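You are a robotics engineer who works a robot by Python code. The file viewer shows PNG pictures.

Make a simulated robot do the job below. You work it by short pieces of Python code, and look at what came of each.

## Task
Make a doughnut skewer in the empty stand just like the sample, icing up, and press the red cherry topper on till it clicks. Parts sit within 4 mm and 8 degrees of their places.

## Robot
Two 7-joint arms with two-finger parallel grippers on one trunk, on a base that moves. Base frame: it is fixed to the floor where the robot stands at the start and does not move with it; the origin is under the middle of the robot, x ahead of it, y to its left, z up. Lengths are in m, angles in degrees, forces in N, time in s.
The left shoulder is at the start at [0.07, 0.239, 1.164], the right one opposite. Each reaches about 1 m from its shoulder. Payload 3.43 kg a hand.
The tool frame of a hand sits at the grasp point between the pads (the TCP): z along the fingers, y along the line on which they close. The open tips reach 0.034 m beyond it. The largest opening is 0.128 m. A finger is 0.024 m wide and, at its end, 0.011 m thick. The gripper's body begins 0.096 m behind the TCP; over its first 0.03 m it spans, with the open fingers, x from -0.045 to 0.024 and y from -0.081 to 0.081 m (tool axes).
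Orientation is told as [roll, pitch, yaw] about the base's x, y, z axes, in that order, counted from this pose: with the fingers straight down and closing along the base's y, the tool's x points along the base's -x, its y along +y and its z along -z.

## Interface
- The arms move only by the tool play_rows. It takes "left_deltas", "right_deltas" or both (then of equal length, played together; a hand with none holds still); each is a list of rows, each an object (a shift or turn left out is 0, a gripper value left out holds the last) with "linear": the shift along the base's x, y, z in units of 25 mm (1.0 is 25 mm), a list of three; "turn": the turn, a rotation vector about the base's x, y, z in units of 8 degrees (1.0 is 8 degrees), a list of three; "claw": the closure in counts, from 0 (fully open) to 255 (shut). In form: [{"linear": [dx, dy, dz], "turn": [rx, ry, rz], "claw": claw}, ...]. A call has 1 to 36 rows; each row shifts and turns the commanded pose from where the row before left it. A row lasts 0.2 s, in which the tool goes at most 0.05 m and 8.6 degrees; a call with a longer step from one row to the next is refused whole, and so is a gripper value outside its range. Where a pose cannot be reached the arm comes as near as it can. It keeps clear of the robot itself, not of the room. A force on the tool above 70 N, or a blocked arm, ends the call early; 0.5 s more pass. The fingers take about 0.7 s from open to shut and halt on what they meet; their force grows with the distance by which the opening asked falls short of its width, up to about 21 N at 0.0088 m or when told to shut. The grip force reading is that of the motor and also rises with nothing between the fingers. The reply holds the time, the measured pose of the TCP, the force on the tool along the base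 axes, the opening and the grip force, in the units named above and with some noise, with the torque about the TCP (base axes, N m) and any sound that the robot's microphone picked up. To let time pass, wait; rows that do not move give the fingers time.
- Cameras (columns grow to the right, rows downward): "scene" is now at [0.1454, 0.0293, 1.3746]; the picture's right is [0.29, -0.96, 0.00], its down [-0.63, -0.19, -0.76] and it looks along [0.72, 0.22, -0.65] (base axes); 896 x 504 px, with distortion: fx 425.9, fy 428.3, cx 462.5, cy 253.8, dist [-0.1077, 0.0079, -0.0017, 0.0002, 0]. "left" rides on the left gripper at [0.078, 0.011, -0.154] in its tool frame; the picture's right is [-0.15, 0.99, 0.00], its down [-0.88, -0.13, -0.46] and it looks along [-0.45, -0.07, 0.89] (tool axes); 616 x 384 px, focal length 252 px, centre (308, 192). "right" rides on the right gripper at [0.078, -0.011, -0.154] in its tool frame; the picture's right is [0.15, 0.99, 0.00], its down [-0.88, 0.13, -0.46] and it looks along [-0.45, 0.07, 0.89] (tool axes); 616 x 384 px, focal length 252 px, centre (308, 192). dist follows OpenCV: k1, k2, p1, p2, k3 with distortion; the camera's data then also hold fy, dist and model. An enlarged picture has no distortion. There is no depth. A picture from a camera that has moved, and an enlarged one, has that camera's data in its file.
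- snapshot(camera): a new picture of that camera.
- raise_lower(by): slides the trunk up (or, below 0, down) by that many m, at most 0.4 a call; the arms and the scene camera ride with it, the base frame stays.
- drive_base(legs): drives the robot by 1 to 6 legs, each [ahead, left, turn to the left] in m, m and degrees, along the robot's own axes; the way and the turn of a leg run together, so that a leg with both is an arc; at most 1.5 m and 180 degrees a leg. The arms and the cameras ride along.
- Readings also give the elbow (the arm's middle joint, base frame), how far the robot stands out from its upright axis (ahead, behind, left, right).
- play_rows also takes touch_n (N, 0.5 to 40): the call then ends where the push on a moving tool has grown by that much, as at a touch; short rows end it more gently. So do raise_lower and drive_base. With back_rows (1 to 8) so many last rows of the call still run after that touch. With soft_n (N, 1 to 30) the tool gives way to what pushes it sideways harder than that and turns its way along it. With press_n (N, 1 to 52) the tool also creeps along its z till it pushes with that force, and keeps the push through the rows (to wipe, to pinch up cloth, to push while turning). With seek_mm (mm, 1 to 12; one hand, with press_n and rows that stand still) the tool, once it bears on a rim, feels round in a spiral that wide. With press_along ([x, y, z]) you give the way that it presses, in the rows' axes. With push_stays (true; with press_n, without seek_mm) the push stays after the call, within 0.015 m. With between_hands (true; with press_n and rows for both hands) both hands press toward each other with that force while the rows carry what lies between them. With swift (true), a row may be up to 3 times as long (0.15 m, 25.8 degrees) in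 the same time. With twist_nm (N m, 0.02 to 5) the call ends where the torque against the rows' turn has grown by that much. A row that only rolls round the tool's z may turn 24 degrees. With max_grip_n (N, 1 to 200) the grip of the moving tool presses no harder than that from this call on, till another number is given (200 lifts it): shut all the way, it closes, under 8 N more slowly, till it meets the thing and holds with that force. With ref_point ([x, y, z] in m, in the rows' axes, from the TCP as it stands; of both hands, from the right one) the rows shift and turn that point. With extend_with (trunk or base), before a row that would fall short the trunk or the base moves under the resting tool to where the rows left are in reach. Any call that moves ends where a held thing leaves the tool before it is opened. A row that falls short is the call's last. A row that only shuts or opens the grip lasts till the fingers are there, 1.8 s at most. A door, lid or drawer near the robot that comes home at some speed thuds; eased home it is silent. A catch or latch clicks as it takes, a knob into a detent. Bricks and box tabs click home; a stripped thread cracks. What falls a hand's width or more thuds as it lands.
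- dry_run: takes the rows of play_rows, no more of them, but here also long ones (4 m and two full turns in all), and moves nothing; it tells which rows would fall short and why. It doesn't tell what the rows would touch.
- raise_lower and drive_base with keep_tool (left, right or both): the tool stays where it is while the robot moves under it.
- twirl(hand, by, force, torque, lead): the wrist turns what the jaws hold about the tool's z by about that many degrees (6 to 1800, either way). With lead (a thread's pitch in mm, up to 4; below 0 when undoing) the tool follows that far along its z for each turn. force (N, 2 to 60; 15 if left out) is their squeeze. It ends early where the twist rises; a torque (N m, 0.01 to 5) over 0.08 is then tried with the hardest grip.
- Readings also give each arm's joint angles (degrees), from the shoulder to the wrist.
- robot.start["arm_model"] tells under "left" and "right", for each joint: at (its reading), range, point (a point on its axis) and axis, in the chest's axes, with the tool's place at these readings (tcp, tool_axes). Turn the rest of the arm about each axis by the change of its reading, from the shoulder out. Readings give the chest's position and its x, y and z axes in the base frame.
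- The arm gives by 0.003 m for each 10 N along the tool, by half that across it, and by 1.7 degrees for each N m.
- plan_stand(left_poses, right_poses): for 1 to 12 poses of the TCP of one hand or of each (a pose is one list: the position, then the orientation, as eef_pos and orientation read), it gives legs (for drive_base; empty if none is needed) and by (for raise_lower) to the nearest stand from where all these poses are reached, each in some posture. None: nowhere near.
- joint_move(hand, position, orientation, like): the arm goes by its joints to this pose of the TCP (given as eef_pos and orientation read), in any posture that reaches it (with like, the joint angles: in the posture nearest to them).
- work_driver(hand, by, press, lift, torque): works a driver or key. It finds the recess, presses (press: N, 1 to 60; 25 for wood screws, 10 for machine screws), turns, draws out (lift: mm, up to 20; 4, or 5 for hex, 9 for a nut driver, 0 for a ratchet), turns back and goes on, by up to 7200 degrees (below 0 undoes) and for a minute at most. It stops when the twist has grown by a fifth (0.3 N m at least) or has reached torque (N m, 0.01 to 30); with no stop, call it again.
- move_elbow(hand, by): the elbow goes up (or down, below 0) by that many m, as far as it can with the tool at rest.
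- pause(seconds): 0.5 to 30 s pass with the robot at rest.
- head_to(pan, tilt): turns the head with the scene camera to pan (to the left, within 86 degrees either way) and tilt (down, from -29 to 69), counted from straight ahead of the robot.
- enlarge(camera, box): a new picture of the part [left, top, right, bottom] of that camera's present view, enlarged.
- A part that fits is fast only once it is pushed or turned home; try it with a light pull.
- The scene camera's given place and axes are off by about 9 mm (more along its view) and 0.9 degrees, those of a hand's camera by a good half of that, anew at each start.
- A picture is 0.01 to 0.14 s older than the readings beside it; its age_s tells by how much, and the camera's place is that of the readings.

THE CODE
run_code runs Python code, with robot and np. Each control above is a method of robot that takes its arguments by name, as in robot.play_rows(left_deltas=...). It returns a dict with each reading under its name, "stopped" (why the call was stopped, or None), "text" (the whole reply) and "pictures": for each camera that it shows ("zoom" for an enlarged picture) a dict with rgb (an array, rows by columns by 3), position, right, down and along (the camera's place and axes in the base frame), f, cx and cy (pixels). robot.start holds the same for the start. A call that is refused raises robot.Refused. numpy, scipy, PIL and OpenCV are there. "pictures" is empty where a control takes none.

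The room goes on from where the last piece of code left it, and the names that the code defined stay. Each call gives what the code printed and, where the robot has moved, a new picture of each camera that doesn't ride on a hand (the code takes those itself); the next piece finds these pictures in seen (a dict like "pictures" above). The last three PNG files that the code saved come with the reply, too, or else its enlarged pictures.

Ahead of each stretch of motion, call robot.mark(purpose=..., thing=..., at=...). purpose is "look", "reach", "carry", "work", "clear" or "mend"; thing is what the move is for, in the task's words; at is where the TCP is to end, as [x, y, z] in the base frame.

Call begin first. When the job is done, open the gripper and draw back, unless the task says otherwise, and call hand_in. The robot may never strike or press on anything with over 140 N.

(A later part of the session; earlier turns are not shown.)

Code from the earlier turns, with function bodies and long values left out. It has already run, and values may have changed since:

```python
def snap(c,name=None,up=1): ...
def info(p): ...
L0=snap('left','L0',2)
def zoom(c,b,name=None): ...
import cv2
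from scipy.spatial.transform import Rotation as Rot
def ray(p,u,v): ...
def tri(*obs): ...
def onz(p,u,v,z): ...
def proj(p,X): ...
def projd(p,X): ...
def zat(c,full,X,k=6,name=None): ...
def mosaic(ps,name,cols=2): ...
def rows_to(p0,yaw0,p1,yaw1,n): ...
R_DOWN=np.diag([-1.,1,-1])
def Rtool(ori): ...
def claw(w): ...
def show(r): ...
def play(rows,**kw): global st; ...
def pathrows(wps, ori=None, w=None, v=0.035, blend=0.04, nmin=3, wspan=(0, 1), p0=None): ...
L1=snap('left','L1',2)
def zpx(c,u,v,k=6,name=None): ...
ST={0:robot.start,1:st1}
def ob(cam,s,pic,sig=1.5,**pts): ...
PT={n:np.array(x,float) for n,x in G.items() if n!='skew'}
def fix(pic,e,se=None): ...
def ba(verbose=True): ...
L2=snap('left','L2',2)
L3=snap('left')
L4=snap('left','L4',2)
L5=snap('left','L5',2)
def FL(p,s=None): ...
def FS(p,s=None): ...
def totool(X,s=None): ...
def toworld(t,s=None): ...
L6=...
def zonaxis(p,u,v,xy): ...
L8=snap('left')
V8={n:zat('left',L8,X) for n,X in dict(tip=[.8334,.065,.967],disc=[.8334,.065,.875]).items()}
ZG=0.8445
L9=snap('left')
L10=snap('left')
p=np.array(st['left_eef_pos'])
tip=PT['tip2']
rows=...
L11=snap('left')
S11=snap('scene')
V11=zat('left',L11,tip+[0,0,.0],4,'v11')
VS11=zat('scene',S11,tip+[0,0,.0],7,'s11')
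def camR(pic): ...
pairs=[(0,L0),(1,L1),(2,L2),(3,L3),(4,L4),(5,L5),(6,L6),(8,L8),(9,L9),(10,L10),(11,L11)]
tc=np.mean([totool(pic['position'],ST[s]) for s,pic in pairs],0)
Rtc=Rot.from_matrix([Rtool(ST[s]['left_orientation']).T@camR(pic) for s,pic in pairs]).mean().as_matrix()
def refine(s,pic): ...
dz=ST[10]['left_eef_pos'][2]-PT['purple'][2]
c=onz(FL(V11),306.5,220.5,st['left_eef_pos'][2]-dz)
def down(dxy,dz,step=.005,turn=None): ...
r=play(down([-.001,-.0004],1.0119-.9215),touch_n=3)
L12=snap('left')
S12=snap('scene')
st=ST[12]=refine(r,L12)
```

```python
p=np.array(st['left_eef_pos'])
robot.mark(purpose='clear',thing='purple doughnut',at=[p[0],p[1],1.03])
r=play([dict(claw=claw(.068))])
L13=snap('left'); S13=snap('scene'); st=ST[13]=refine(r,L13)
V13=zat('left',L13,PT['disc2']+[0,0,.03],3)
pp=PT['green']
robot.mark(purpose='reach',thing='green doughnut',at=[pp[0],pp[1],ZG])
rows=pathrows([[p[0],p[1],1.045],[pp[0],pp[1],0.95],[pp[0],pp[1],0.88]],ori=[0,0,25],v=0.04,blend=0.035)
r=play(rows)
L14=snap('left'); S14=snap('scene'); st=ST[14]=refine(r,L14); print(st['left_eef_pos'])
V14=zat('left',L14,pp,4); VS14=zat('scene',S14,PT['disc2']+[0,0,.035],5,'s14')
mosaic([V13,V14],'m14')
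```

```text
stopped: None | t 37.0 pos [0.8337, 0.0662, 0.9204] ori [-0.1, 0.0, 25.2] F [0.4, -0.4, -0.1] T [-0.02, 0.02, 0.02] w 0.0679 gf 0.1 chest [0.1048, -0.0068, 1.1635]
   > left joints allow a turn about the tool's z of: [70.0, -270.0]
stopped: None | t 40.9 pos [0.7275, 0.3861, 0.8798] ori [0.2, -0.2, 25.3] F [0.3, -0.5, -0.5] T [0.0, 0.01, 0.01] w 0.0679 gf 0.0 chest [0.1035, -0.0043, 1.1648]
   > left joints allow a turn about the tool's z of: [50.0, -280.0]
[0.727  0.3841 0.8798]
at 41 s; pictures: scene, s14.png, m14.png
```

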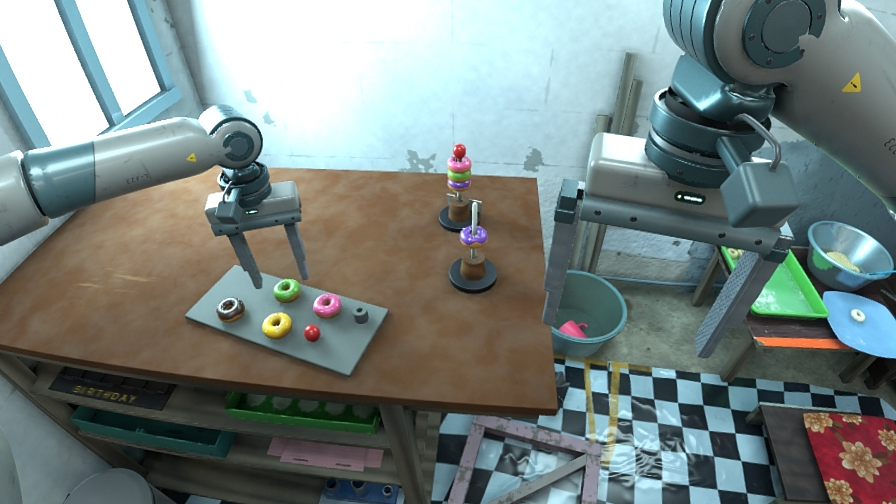

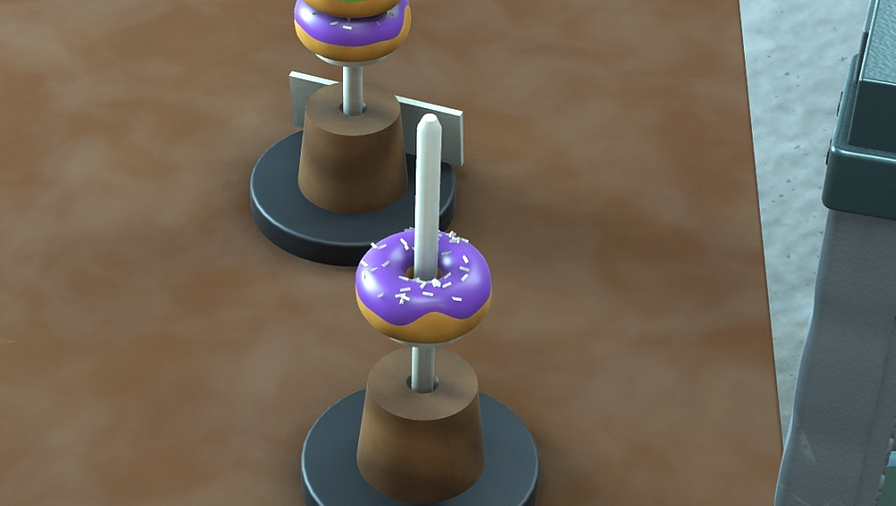

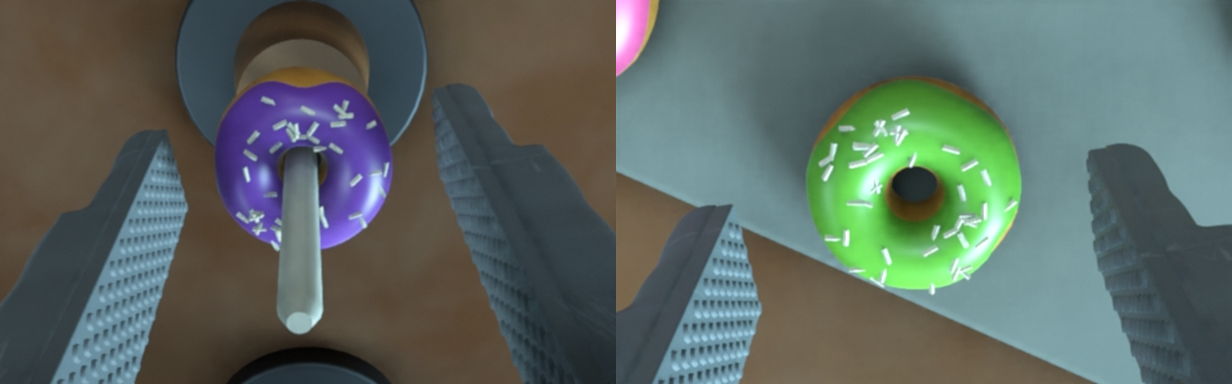

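```python
g=onz(FL(V14),298,183,PT['green'][2]); print(g,PT['green'])
print('tip',tri((FL(V13),299,323),(FS(VS14),430,118)),onz(FL(V13),299,323,.9662))
print('purple',tri((FL(V13),304.5,160),(FS(VS14),424,286)))
r=play(pathrows([[g[0],g[1],ZG]],ori=[0,0,25],w=.06,v=0.015))
r=play([dict(claw=255)],max_grip_n=4)
L15=snap('left'); st=ST[15]=refine(r,L15); print(st['left_eef_pos'])
V15=zat('left',L15,g,4,'v15')
```

```text
[0.7263 0.3833 0.8187] [0.727  0.3854 0.8187]
tip (array([0.833 , 0.0643, 0.9672]), [np.float64(0.1), np.float64(0.1)]) [0.8337 0.0643 0.9662]
purple (array([0.8324, 0.0649, 0.8969]), [np.float64(0.0), np.float64(0.0)])
stopped: None | t 42.2 pos [0.7279, 0.3855, 0.8444] ori [0.2, 0.0, 25.3] F [0.2, 0.3, 0.0] T [0.0, -0.01, 0.02] w 0.0618 gf 0.1 chest [0.1035, -0.0043, 1.1648]
   > left joints allow a turn about the tool's z of: [50.0, -280.0]
stopped: None | t 43.8 pos [0.7279, 0.3854, 0.8446] ori [0.0, 0.2, 25.1] F [-0.1, 0.0, -0.6] T [-0.01, -0.01, 0.0] w 0.045 gf 2.2 chest [0.1035, -0.0043, 1.1648]
   > left joints allow a turn about the tool's z of: [50.0, -280.0]
[0.7273 0.3842 0.8457]
at 44 s; pictures: scene, v15.png
```

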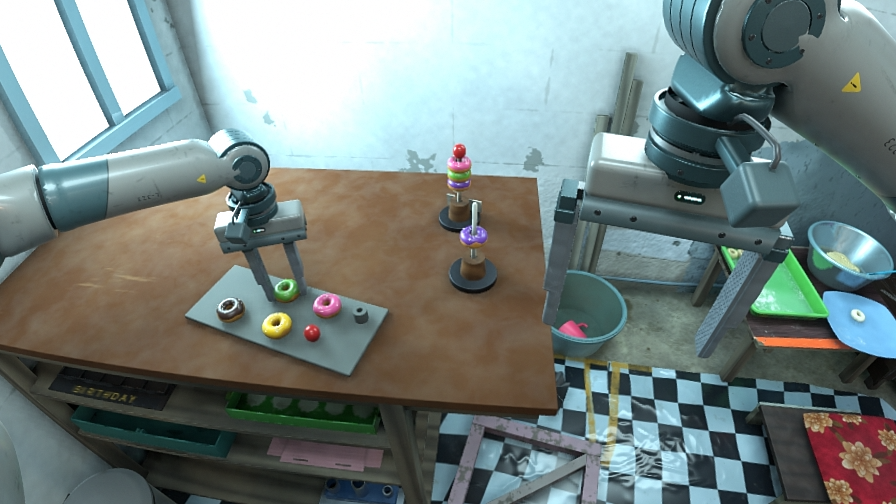

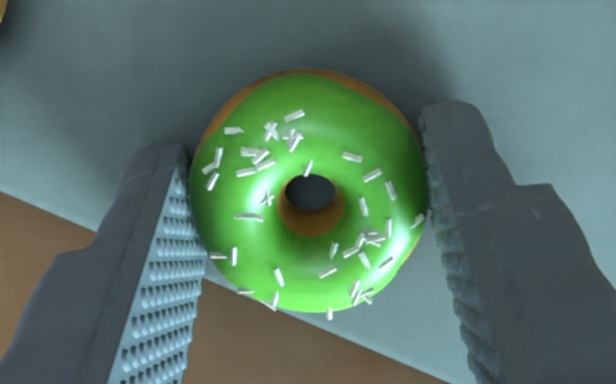

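```python
p=np.array(st['left_eef_pos']); tip=np.array([.8335,.0647,.9662])
c=onz(FL(V15),309.5,190.5,PT['green'][2]); tg=totool(c); print(tg)
aim=tip-Rtool([0,0,25])@tg; print(aim)
robot.mark(purpose='carry',thing='green doughnut',at=[aim[0],aim[1],.944])
rows=pathrows([[p[0],p[1],0.93],[aim[0]-.025,aim[1]+.085,1.035],[aim[0],aim[1],1.035],[aim[0],aim[1],1.01]],ori=[0,0,25],v=0.035,blend=0.04)
r=play(rows)
L16=snap('left'); S16=snap('scene'); st=ST[16]=refine(r,L16); print(st['left_eef_pos'],st['left_orientation'])
V16=zat('left',L16,tip,4,'v16'); VS16=zat('scene',S16,tip,7,'s16')
```

```text
[0.0011 0.0001 0.027 ]
[0.8346 0.0651 0.9932]
stopped: None | t 47.6 pos [0.8343, 0.0652, 1.0098] ori [-0.1, -0.3, 24.8] F [-0.4, 0.4, -1.0] T [-0.01, -0.02, 0.01] w 0.0414 gf 2.4 chest [0.1044, -0.007, 1.1641]
   > left joints allow a turn about the tool's z of: [70.0, -270.0]
[0.835  0.0647 1.0091] [-0.1793 -0.2871 24.7331]
at 48 s; pictures: scene, v16.png, s16.png
```

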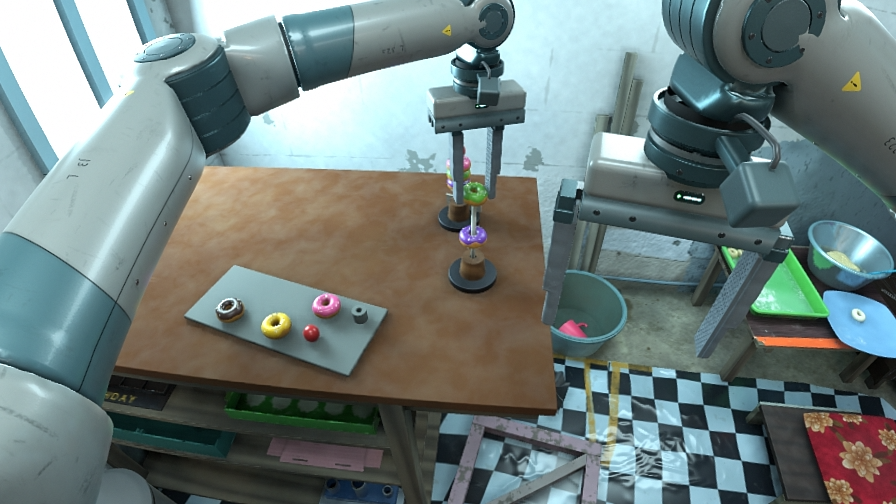

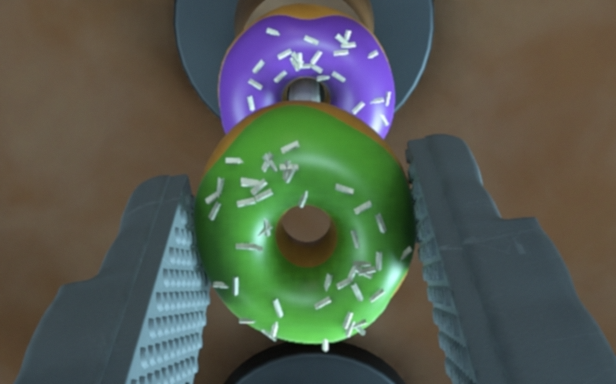

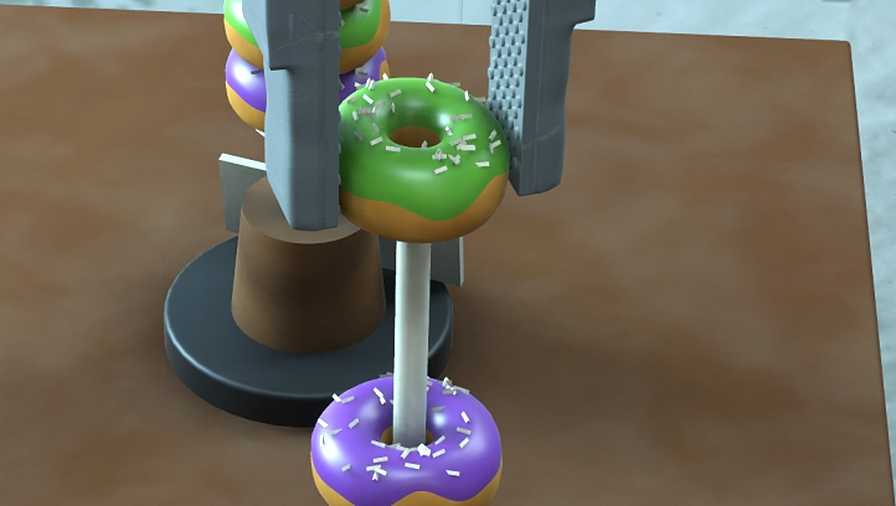

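```python
print(tri((FL(V16),305,222),(FS(VS16),420,160)),zonaxis(FS(VS16),414,245,tip))
r=play(down([-.0003,.0002],1.0091-.9435),touch_n=2.5)
L17=snap('left'); S17=snap('scene'); st=ST[17]=refine(r,L17); print(st['left_eef_pos'])
V17=zat('left',L17,PT['disc2']+[0,0,.04],3,'v17'); VS17=zat('scene',S17,PT['disc2']+[0,0,.03],7,'s17')
```

```text
(array([0.8337, 0.0638, 0.9831]), [np.float64(0.3), np.float64(0.3)]) [0.8335 0.0645 0.9594]
stopped: None | t 51.3 pos [0.8332, 0.0672, 0.9443] ori [-0.1, -0.3, 24.8] F [0.4, -0.1, -0.7] T [0.02, -0.05, 0.0] w 0.0414 gf 2.2 chest [0.1044, -0.007, 1.1641]
   > left joints allow a turn about the tool's z of: [70.0, -270.0]
[0.8345 0.0656 0.9449]
at 51 s; pictures: scene, v17.png, s17.png
```

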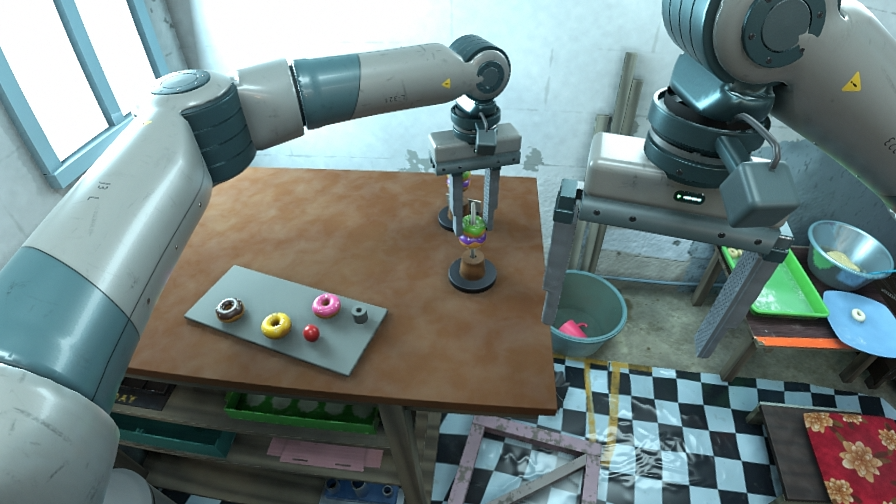

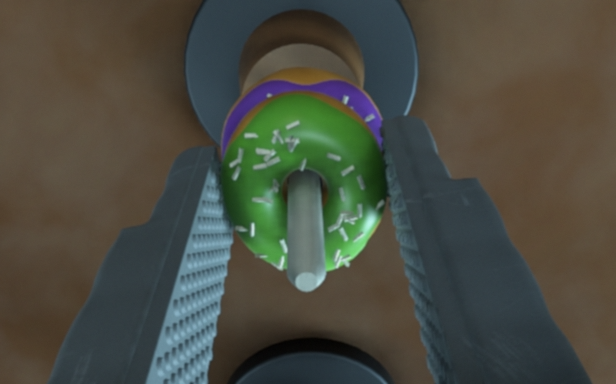

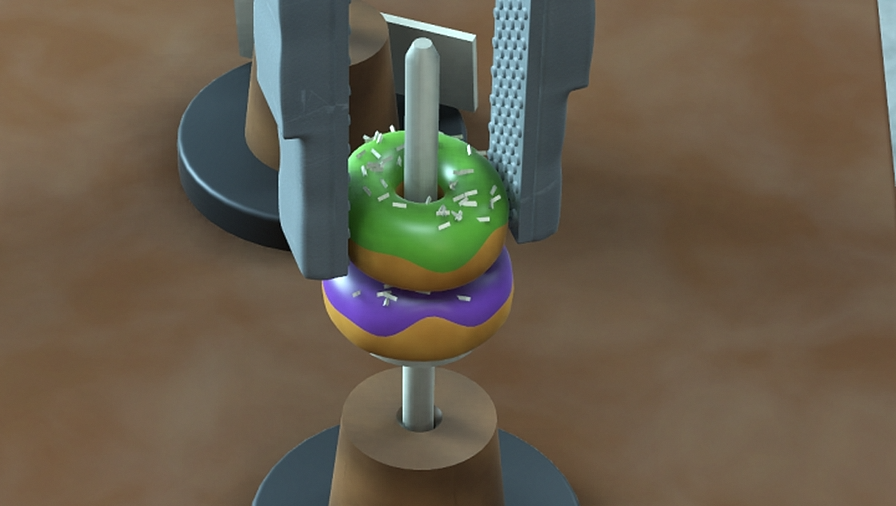

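```python
p=np.array(st['left_eef_pos'])
robot.mark(purpose='clear',thing='green doughnut',at=[p[0],p[1],1.03])
r=play([dict(claw=claw(.066))])
L18=snap('left'); st=ST[18]=refine(r,L18)
V18=zat('left',L18,PT['disc2']+[0,0,.05],3)
pp=PT['pink']+[0,-.0005,0]
robot.mark(purpose='reach',thing='pink doughnut',at=[pp[0],pp[1],ZG])
rows=pathrows([[p[0],p[1],1.045],[pp[0],pp[1],0.95],[pp[0],pp[1],0.88]],ori=[0,0,25],v=0.04,blend=0.035)
r=play(rows)
L19=snap('left'); S19=snap('scene'); st=ST[19]=refine(r,L19); print(st['left_eef_pos'])
V19=zat('left',L19,pp,4); V19c=zat('left',L19,PT['cherry'],6); VS19=zat('scene',S19,PT['disc2']+[0,0,.035],5,'s19')
mosaic([V18,V19,V19c],'m19')
```

```text
stopped: None | t 51.8 pos [0.8335, 0.0674, 0.9441] ori [-0.1, -0.2, 24.7] F [1.1, -0.1, -0.4] T [-0.04, -0.04, 0.0] w 0.0655 gf 0.2 chest [0.1044, -0.007, 1.1641]
   > left joints allow a turn about the tool's z of: [70.0, -270.0]
stopped: None | t 55.7 pos [0.7042, 0.2997, 0.8802] ori [0.2, 0.0, 25.1] F [-0.4, 0.0, -0.3] T [0.02, 0.02, 0.0] w 0.0655 gf 0.0 chest [0.1039, -0.0059, 1.1649]
   > left joints allow a turn about the tool's z of: [70.0, -270.0]
[0.7048 0.3011 0.8806]
at 56 s; pictures: scene, s19.png, m19.png
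```

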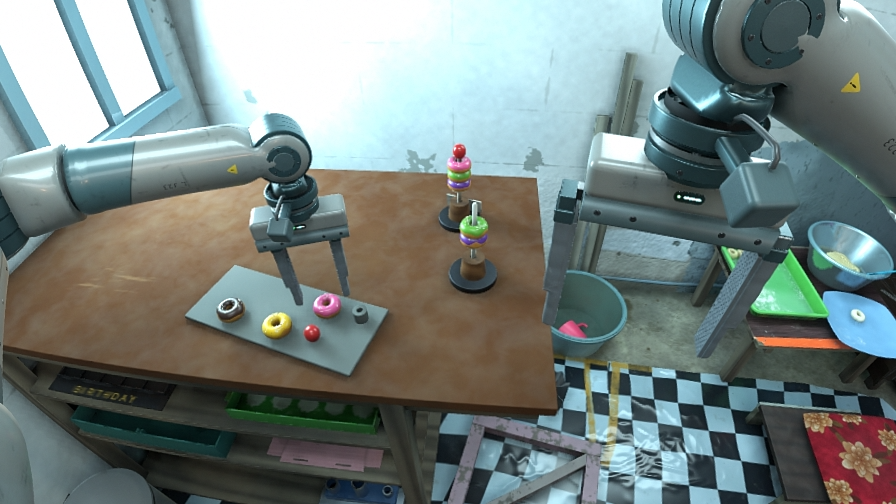

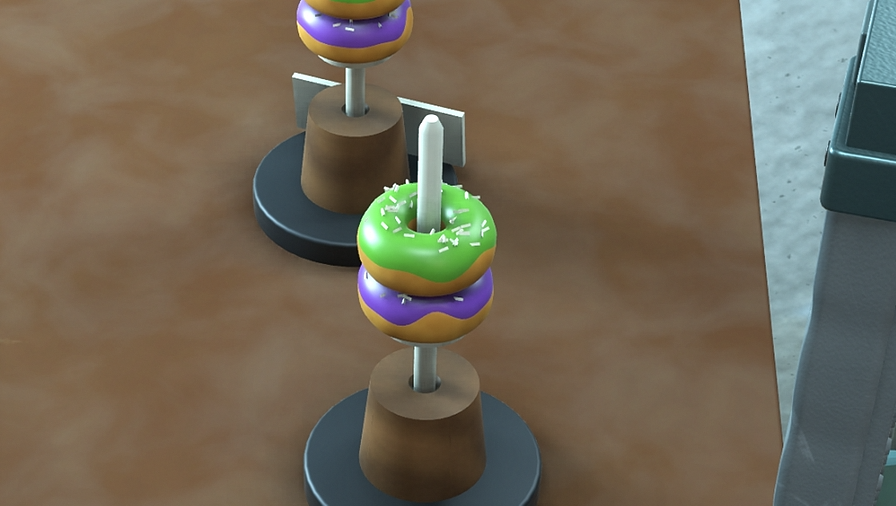

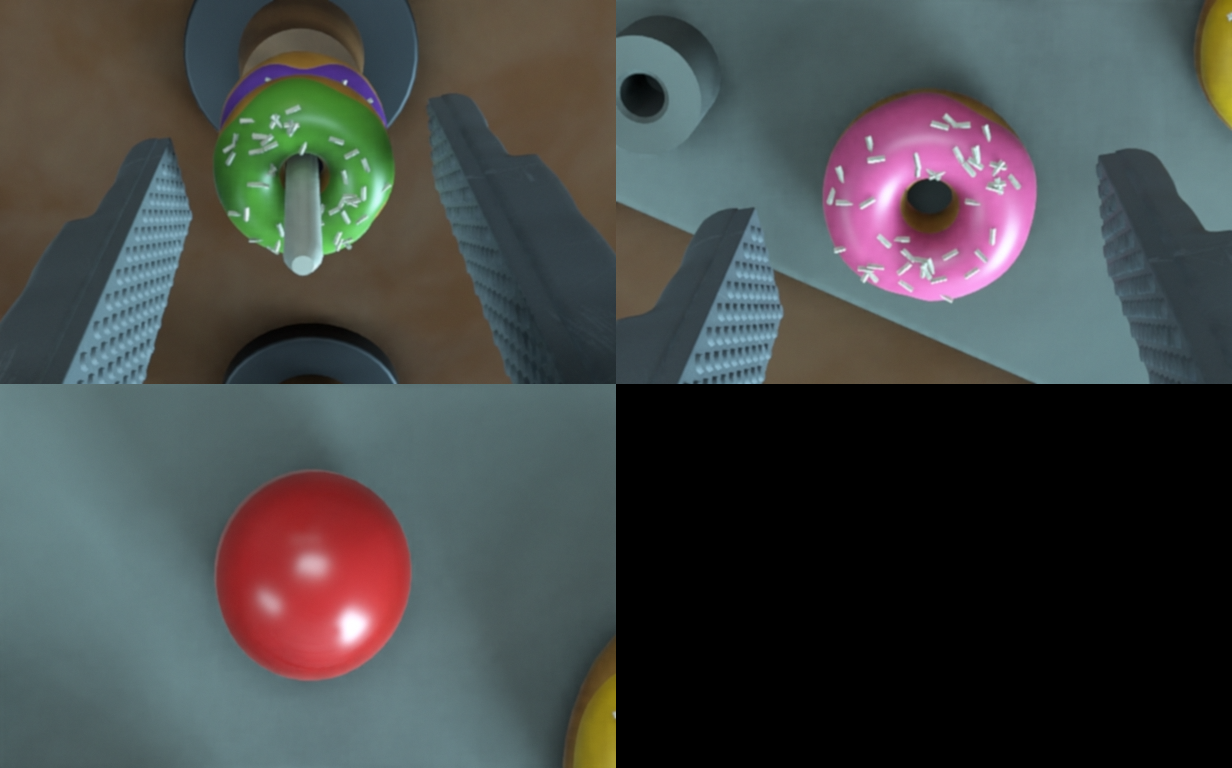

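```python
g=onz(FL(V19),314,195.5,PT['pink'][2]); print(g,PT['pink'])
print('cherry',onz(FL(V19c),313.5,191.5,PT['cherry'][2]),PT['cherry'])
print('tip',tri((FL(V18),303,265),(FS(VS19),431.5,119)),onz(FL(V18),303,265,.9662))
r=play(pathrows([[g[0],g[1],ZG]],ori=[0,0,25],w=.058,v=0.015))
r=play([dict(claw=255)],max_grip_n=4)
L20=snap('left'); st=ST[20]=refine(r,L20); print(st['left_eef_pos'])
V20=zat('left',L20,g,4)
if .038<r['left_width']<.0475:
    p=np.array(st['left_eef_pos']); tg=totool(g); tg[1]=0.0001; print(tg)
    aim=tip-Rtool([0,0,25])@tg; print(aim)
    robot.mark(purpose='carry',thing='pink doughnut',at=[aim[0],aim[1],.965])
    rows=pathrows([[p[0],p[1],0.93],[aim[0]-.035,aim[1]+.075,1.035],[aim[0],aim[1],1.035],[aim[0],aim[1],1.01]],ori=[0,0,25],v=0.035,blend=0.04)
    r=play(rows)
    L21=snap('left'); S21=snap('scene'); st=ST[21]=refine(r,L21); print(st['left_eef_pos'],st['left_orientation'])
    V21=zat('left',L21,tip,4); VS21=zat('scene',S21,tip,7,'s21'); mosaic([V20,V21],'m21')
```

```text
[0.706  0.3009 0.8189] [0.7052 0.2997 0.8189]
cherry [0.6461 0.3037 0.8195] [0.6454 0.3022 0.8195]
tip (array([0.8344, 0.0649, 0.9664]), [np.float64(0.2), np.float64(0.2)]) [0.8345 0.0652 0.9662]
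stopped: None | t 57.0 pos [0.7061, 0.2988, 0.8438] ori [-0.4, -0.1, 25.2] F [-0.1, 0.0, -0.9] T [0.0, 0.02, -0.03] w 0.0598 gf 0.0 chest [0.1039, -0.0059, 1.1652]
   > left joints allow a turn about the tool's z of: [70.0, -270.0]
stopped: None | t 59.1 pos [0.7058, 0.299, 0.8439] ori [-0.3, -0.3, 25.2] F [-0.6, -0.2, 1.0] T [0.01, -0.02, 0.01] w 0.0417 gf 2.7 chest [0.1038, -0.006, 1.1652]
   > left joints allow a turn about the tool's z of: [70.0, -270.0]
[0.7052 0.2989 0.8442]
[-0.0015  0.0001  0.0253]
[0.8322 0.064  0.9915]
stopped: None | t 62.5 pos [0.833, 0.0646, 1.0098] ori [0.0, 0.1, 25.2] F [0.4, 0.2, 0.0] T [0.0, 0.0, 0.0] w 0.04 gf 2.2 chest [0.1041, -0.0079, 1.1648]
   > left joints allow a turn about the tool's z of: [70.0, -270.0]
[0.8352 0.064  1.0094] [ 0.1236  0.0273 25.2139]
at 62 s; pictures: scene, s21.png, m21.png
```

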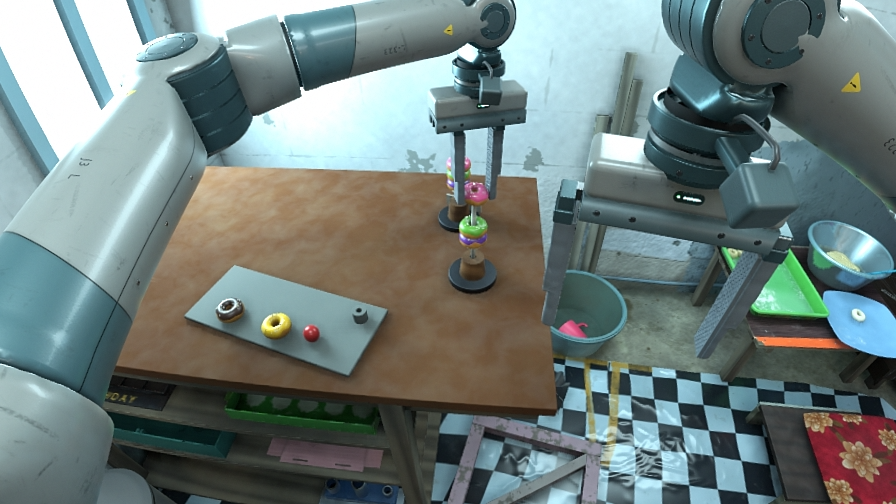

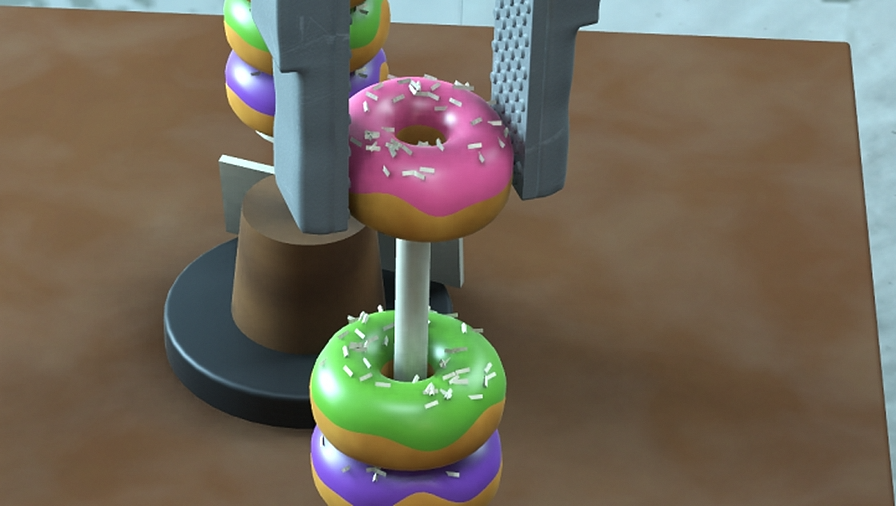

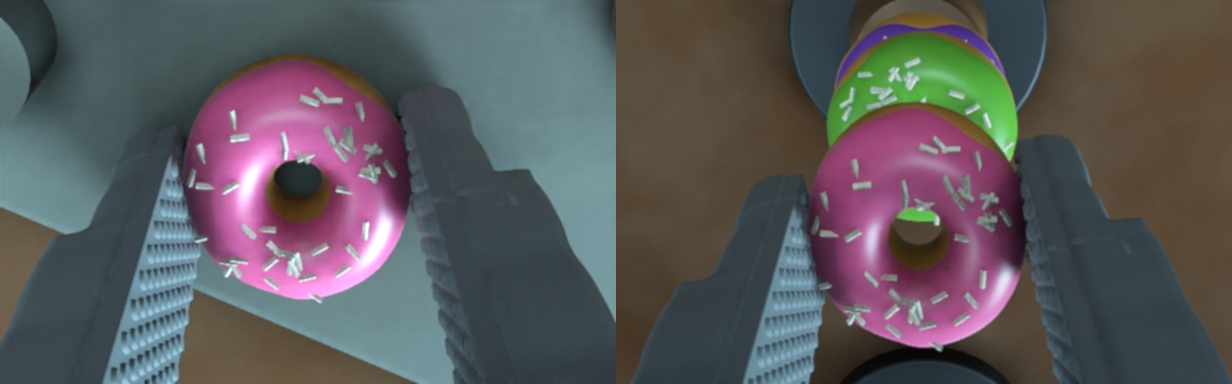

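```python
pk=onz(FL(V21),302,225,st['left_eef_pos'][2]-.0255); gr=onz(FL(V21),306.5,128,.918)
gr18=onz(FL(V18),304.5,166.5,.918); tp18=onz(FL(V18),303,265,.9662)
d=(gr+(tp18-gr18))-pk; print(pk,totool(pk),gr,gr18,tp18,d)
ds=zonaxis(FS(VS21),414,245,tip)-zonaxis(FS(VS21),427,159,tip); print(ds)
dxy=np.clip([d[0],(d[1]+ds[1])/2-.0004],-.003,.003); print(dxy)
rows=[dict(linear=[float(dxy[0]/.025),float(dxy[1]/.025),-.002/.025])]+down([0,0],1.0075-.9635)
r=play(rows,touch_n=2.5)
L22=snap('left'); S22=snap('scene'); st=ST[22]=refine(r,L22); print(st['left_eef_pos'])
V22=zat('left',L22,PT['disc2']+[0,0,.05],3,'v22'); VS22=zat('scene',S22,PT['disc2']+[0,0,.04],7,'s22')
```

```text
[0.834  0.0637 0.9839] [0.0012 0.0002 0.0255] [0.8352 0.0656 0.918 ] [0.8338 0.0653 0.918 ] [0.8345 0.0652 0.9662] [ 0.0019  0.0018 -0.0177]
[-0.0003  0.0025 -0.024 ]
[0.0019 0.0017]
stopped: None | t 65.3 pos [0.8346, 0.0641, 0.9634] ori [0.0, 0.1, 25.2] F [0.2, 0.6, -0.8] T [0.02, -0.01, -0.01] w 0.04 gf 3.0 chest [0.1041, -0.0079, 1.1648]
   > left joints allow a turn about the tool's z of: [70.0, -270.0]
[0.8356 0.0665 0.9645]
at 65 s; pictures: scene, v22.png, s22.png
```

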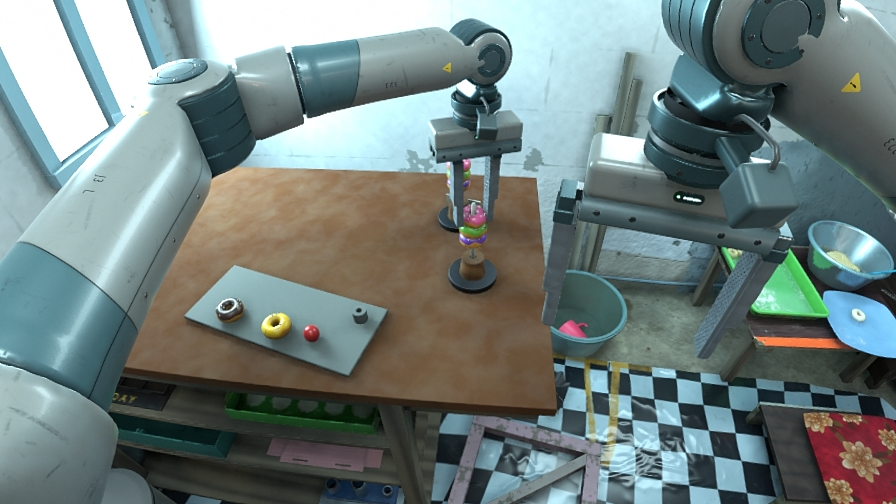

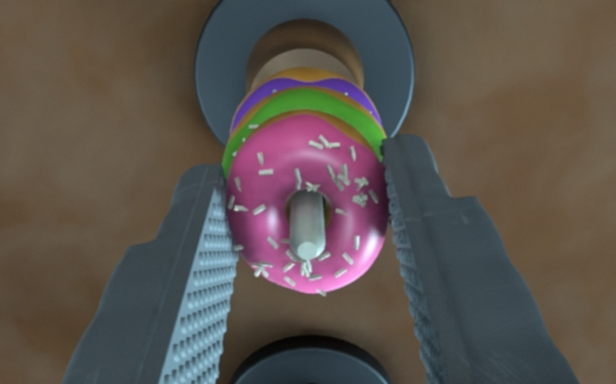

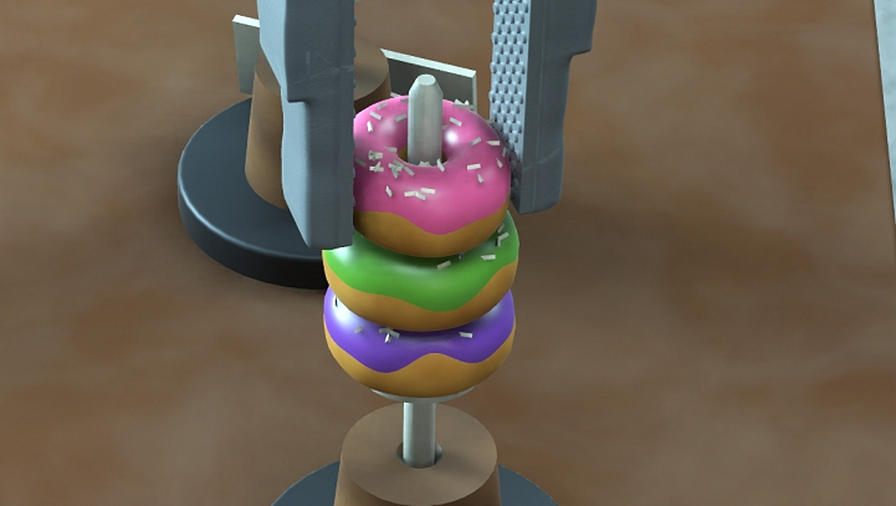

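```python
def refine2(r,pic):
    q=refine(r,pic); q['left_eef_pos']=(q['left_eef_pos']+np.array(r['left_eef_pos']))/2; q['left_orientation']=(q['left_orientation']+np.array(r['left_orientation']))/2; return q
p=np.array(st['left_eef_pos'])
robot.mark(purpose='clear',thing='pink doughnut',at=[p[0],p[1],1.03])
r=play([dict(claw=claw(.064))])
L23=snap('left'); S23=snap('scene'); st=ST[23]=refine2(r,L23); p=st['left_eef_pos']
V23=zat('left',L23,PT['disc2']+[0,0,.04],4); VS23=zat('scene',S23,PT['disc2']+[0,0,.06],7)
pp=np.array([.6455,.3026,.8195]); ZC=.844
robot.mark(purpose='reach',thing='red cherry topper',at=[pp[0],pp[1],ZC])
rows=pathrows([[p[0],p[1],1.04],[pp[0],pp[1],0.945],[pp[0],pp[1],0.88]],ori=[0,0,25],w=.046,wspan=(.2,.8),v=0.04,blend=0.035)
print(robot.dry_run(left_deltas=rows)['text'])
r=play(rows,max_grip_n=200)
L24=snap('left'); S24=snap('scene'); st=ST[24]=refine2(r,L24); print(st['left_eef_pos'])
V24=zat('left',L24,pp,5); VS24=zat('scene',S24,pp+[0,0,.02],8)
mosaic([V23,V24],'m24'); mosaic([VS23,VS24],'ms24')
```

```text
stopped: None | t 66.6 pos [0.8359, 0.0654, 0.964] ori [0.1, 0.1, 24.7] F [0.2, -0.5, -0.4] T [0.0, -0.02, -0.01] w 0.0639 gf 0.0 chest [0.1041, -0.0079, 1.1648]
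   > left joints allow a turn about the tool's z of: [70.0, -270.0]
every row is in reach
stopped: None | t 69.9 pos [0.6452, 0.3038, 0.8803] ori [0.2, 0.1, 25.2] F [-0.8, 0.1, -1.0] T [-0.02, 0.0, 0.01] w 0.0466 gf 0.0 chest [0.1033, -0.0068, 1.1637]
   > left joints allow a turn about the tool's z of: [70.0, -260.0]
[0.6453 0.3033 0.8811]
at 70 s; pictures: scene, m24.png, ms24.png
```

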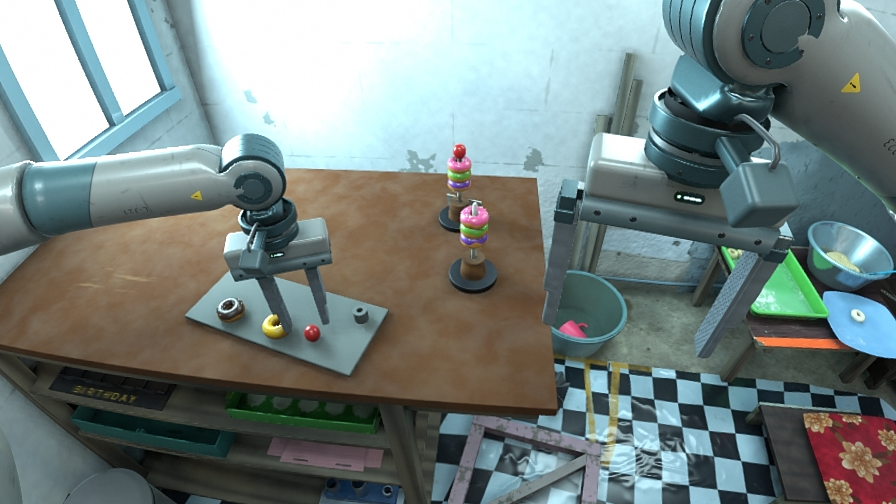

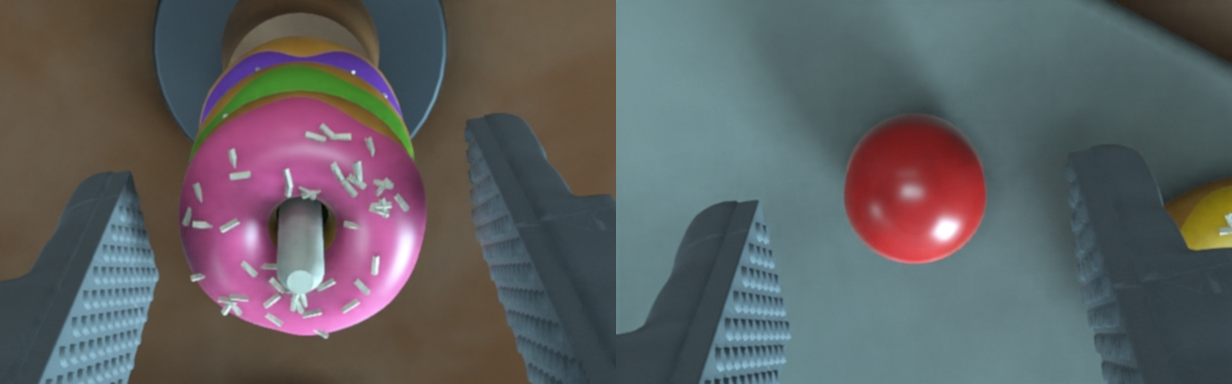

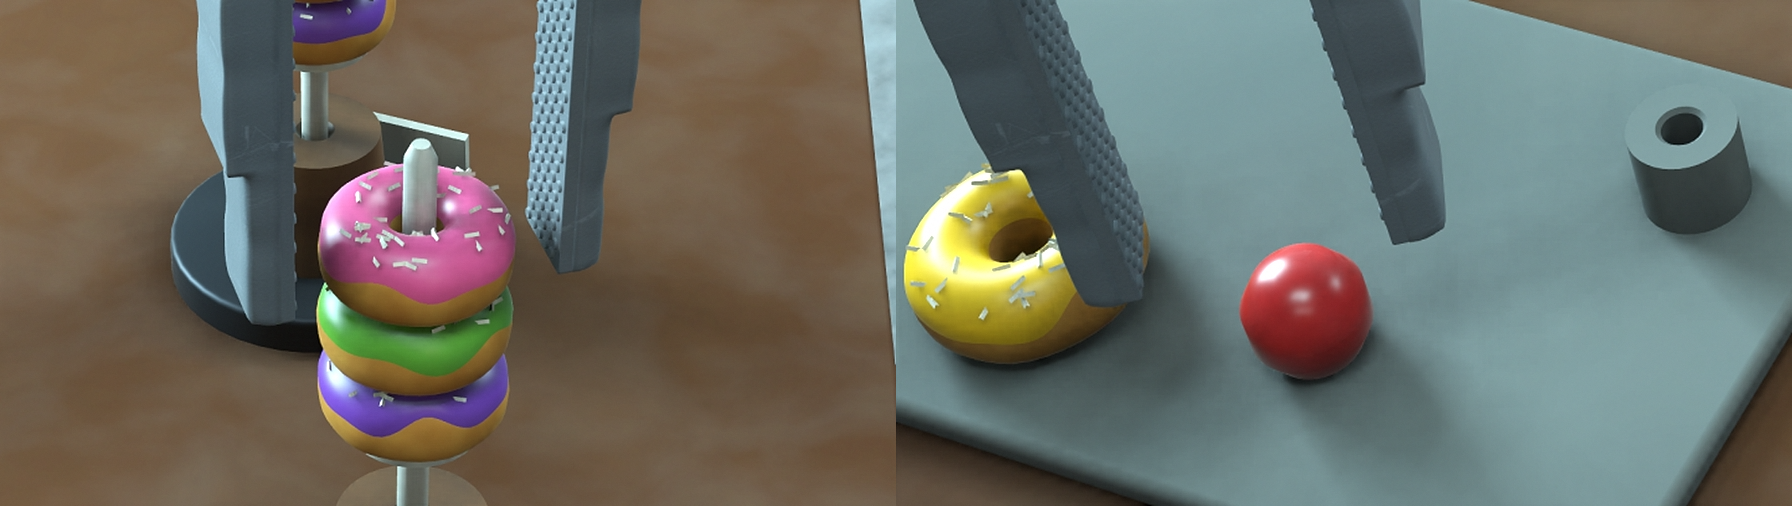

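```python
q=refine(r,L24); c=onz(FL(V24),299.5,188.5,.8195); d=c-q['left_eef_pos']; print(c,d,tri((FL(V24),299.5,188.5),(FS(VS24),410,311)))
p=st['left_eef_pos']
r=play(pathrows([[p[0]+d[0],p[1]+d[1],ZC]],ori=[0,0,25],w=.038,v=0.015))
r=play([dict(claw=255)])
L25=snap('left'); S25=snap('scene'); st=ST[25]=refine2(r,L25); print(st['left_eef_pos'],st['left_orientation'])
V25=zat('left',L25,pp,5,'v25'); VS25=zat('scene',S25,pp+[0,0,.02],8,'s25')
```

```text
[0.6462 0.3016 0.8195] [ 0.0007 -0.0011 -0.0623] (array([0.6461, 0.302 , 0.8185]), [np.float64(0.5), np.float64(0.5)])
stopped: None | t 71.2 pos [0.6444, 0.3018, 0.844] ori [0.1, -0.1, 25.1] F [0.3, 0.2, -0.6] T [0.01, 0.0, 0.04] w 0.0388 gf 0.0 chest [0.1029, -0.0054, 1.1631]
   > left joints allow a turn about the tool's z of: [70.0, -260.0]
stopped: None | t 71.7 pos [0.6445, 0.3023, 0.8436] ori [0.1, -0.1, 25.1] F [-0.7, -0.1, 0.0] T [0.0, 0.01, 0.0] w 0.0241 gf 20.7 chest [0.1029, -0.0054, 1.1631]
   > left joints allow a turn about the tool's z of: [70.0, -260.0]
[0.6445 0.3018 0.8432] [ 0.063  -0.1465 25.1863]
at 72 s; pictures: scene, v25.png, s25.png
```

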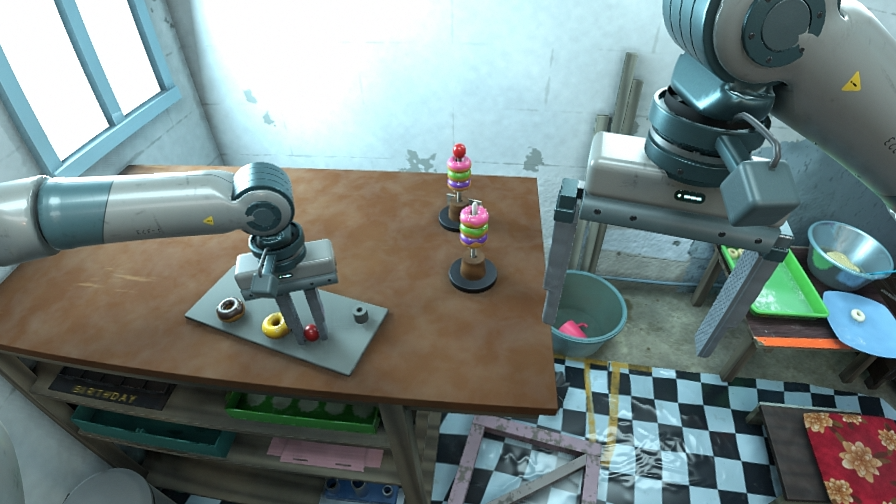

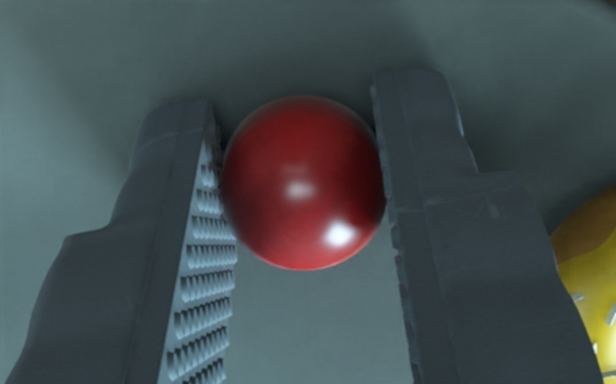

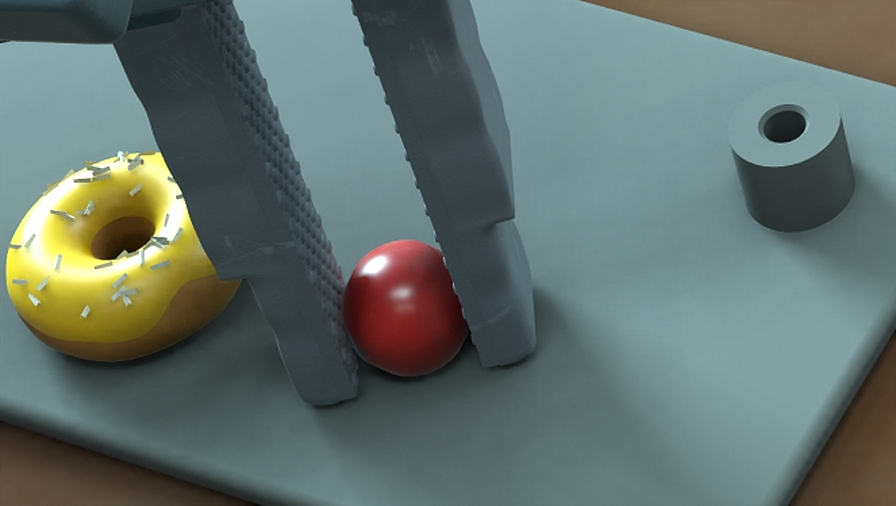

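```python
q=refine(r,L25); tch=totool(onz(FL(V25),304,183,.8195),q); print(tch)
tp23=onz(FL(V23),300,282,.9662); print(tp23,tri((FL(V23),300,282),(FS(VS23),421.5,144)))
tip=np.array([.8342,.0650,.9662])
aim=tip-Rtool([0,0,25])@tch; p=st['left_eef_pos']; print(aim)
robot.mark(purpose='carry',thing='red cherry topper',at=[aim[0],aim[1],1.0065])
rows=pathrows([[p[0],p[1],0.93],[aim[0]-.05,aim[1]+.07,1.035],[aim[0],aim[1],1.035],[aim[0],aim[1],1.0065]],ori=[0,0,25],v=0.035,blend=0.04)
r=play(rows)
L26=snap('left'); S26=snap('scene'); st=ST[26]=refine2(r,L26); print(st['left_eef_pos'],st['left_orientation'])
V26=zat('left',L26,tip+[0,0,-.015],4); VS26=zat('scene',S26,tip,10,'s26')
def up(p,k=2): return cv2.resize(p['rgb'],None,fx=k,fy=k,interpolation=cv2.INTER_CUBIC)
mosaic([up(V23),up(V26)],'m26',1)
```

```text
[0.0001 0.0001 0.0233]
[0.833  0.0647 0.9662] (array([0.8322, 0.0643, 0.9679]), [np.float64(0.1), np.float64(0.1)])
[0.8343 0.0649 0.9895]
stopped: None | t 75.2 pos [0.837, 0.064, 1.0068] ori [-0.1, 0.1, 25.0] F [-0.3, 0.3, 0.0] T [-0.02, -0.02, 0.0] w 0.0241 gf 21.0 chest [0.1037, -0.0066, 1.1644]
   > left joints allow a turn about the tool's z of: [70.0, -270.0]
[0.8369 0.0641 1.0066] [-0.1794  0.1025 24.8525]
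at 75 s; pictures: scene, s26.png, m26.png
```

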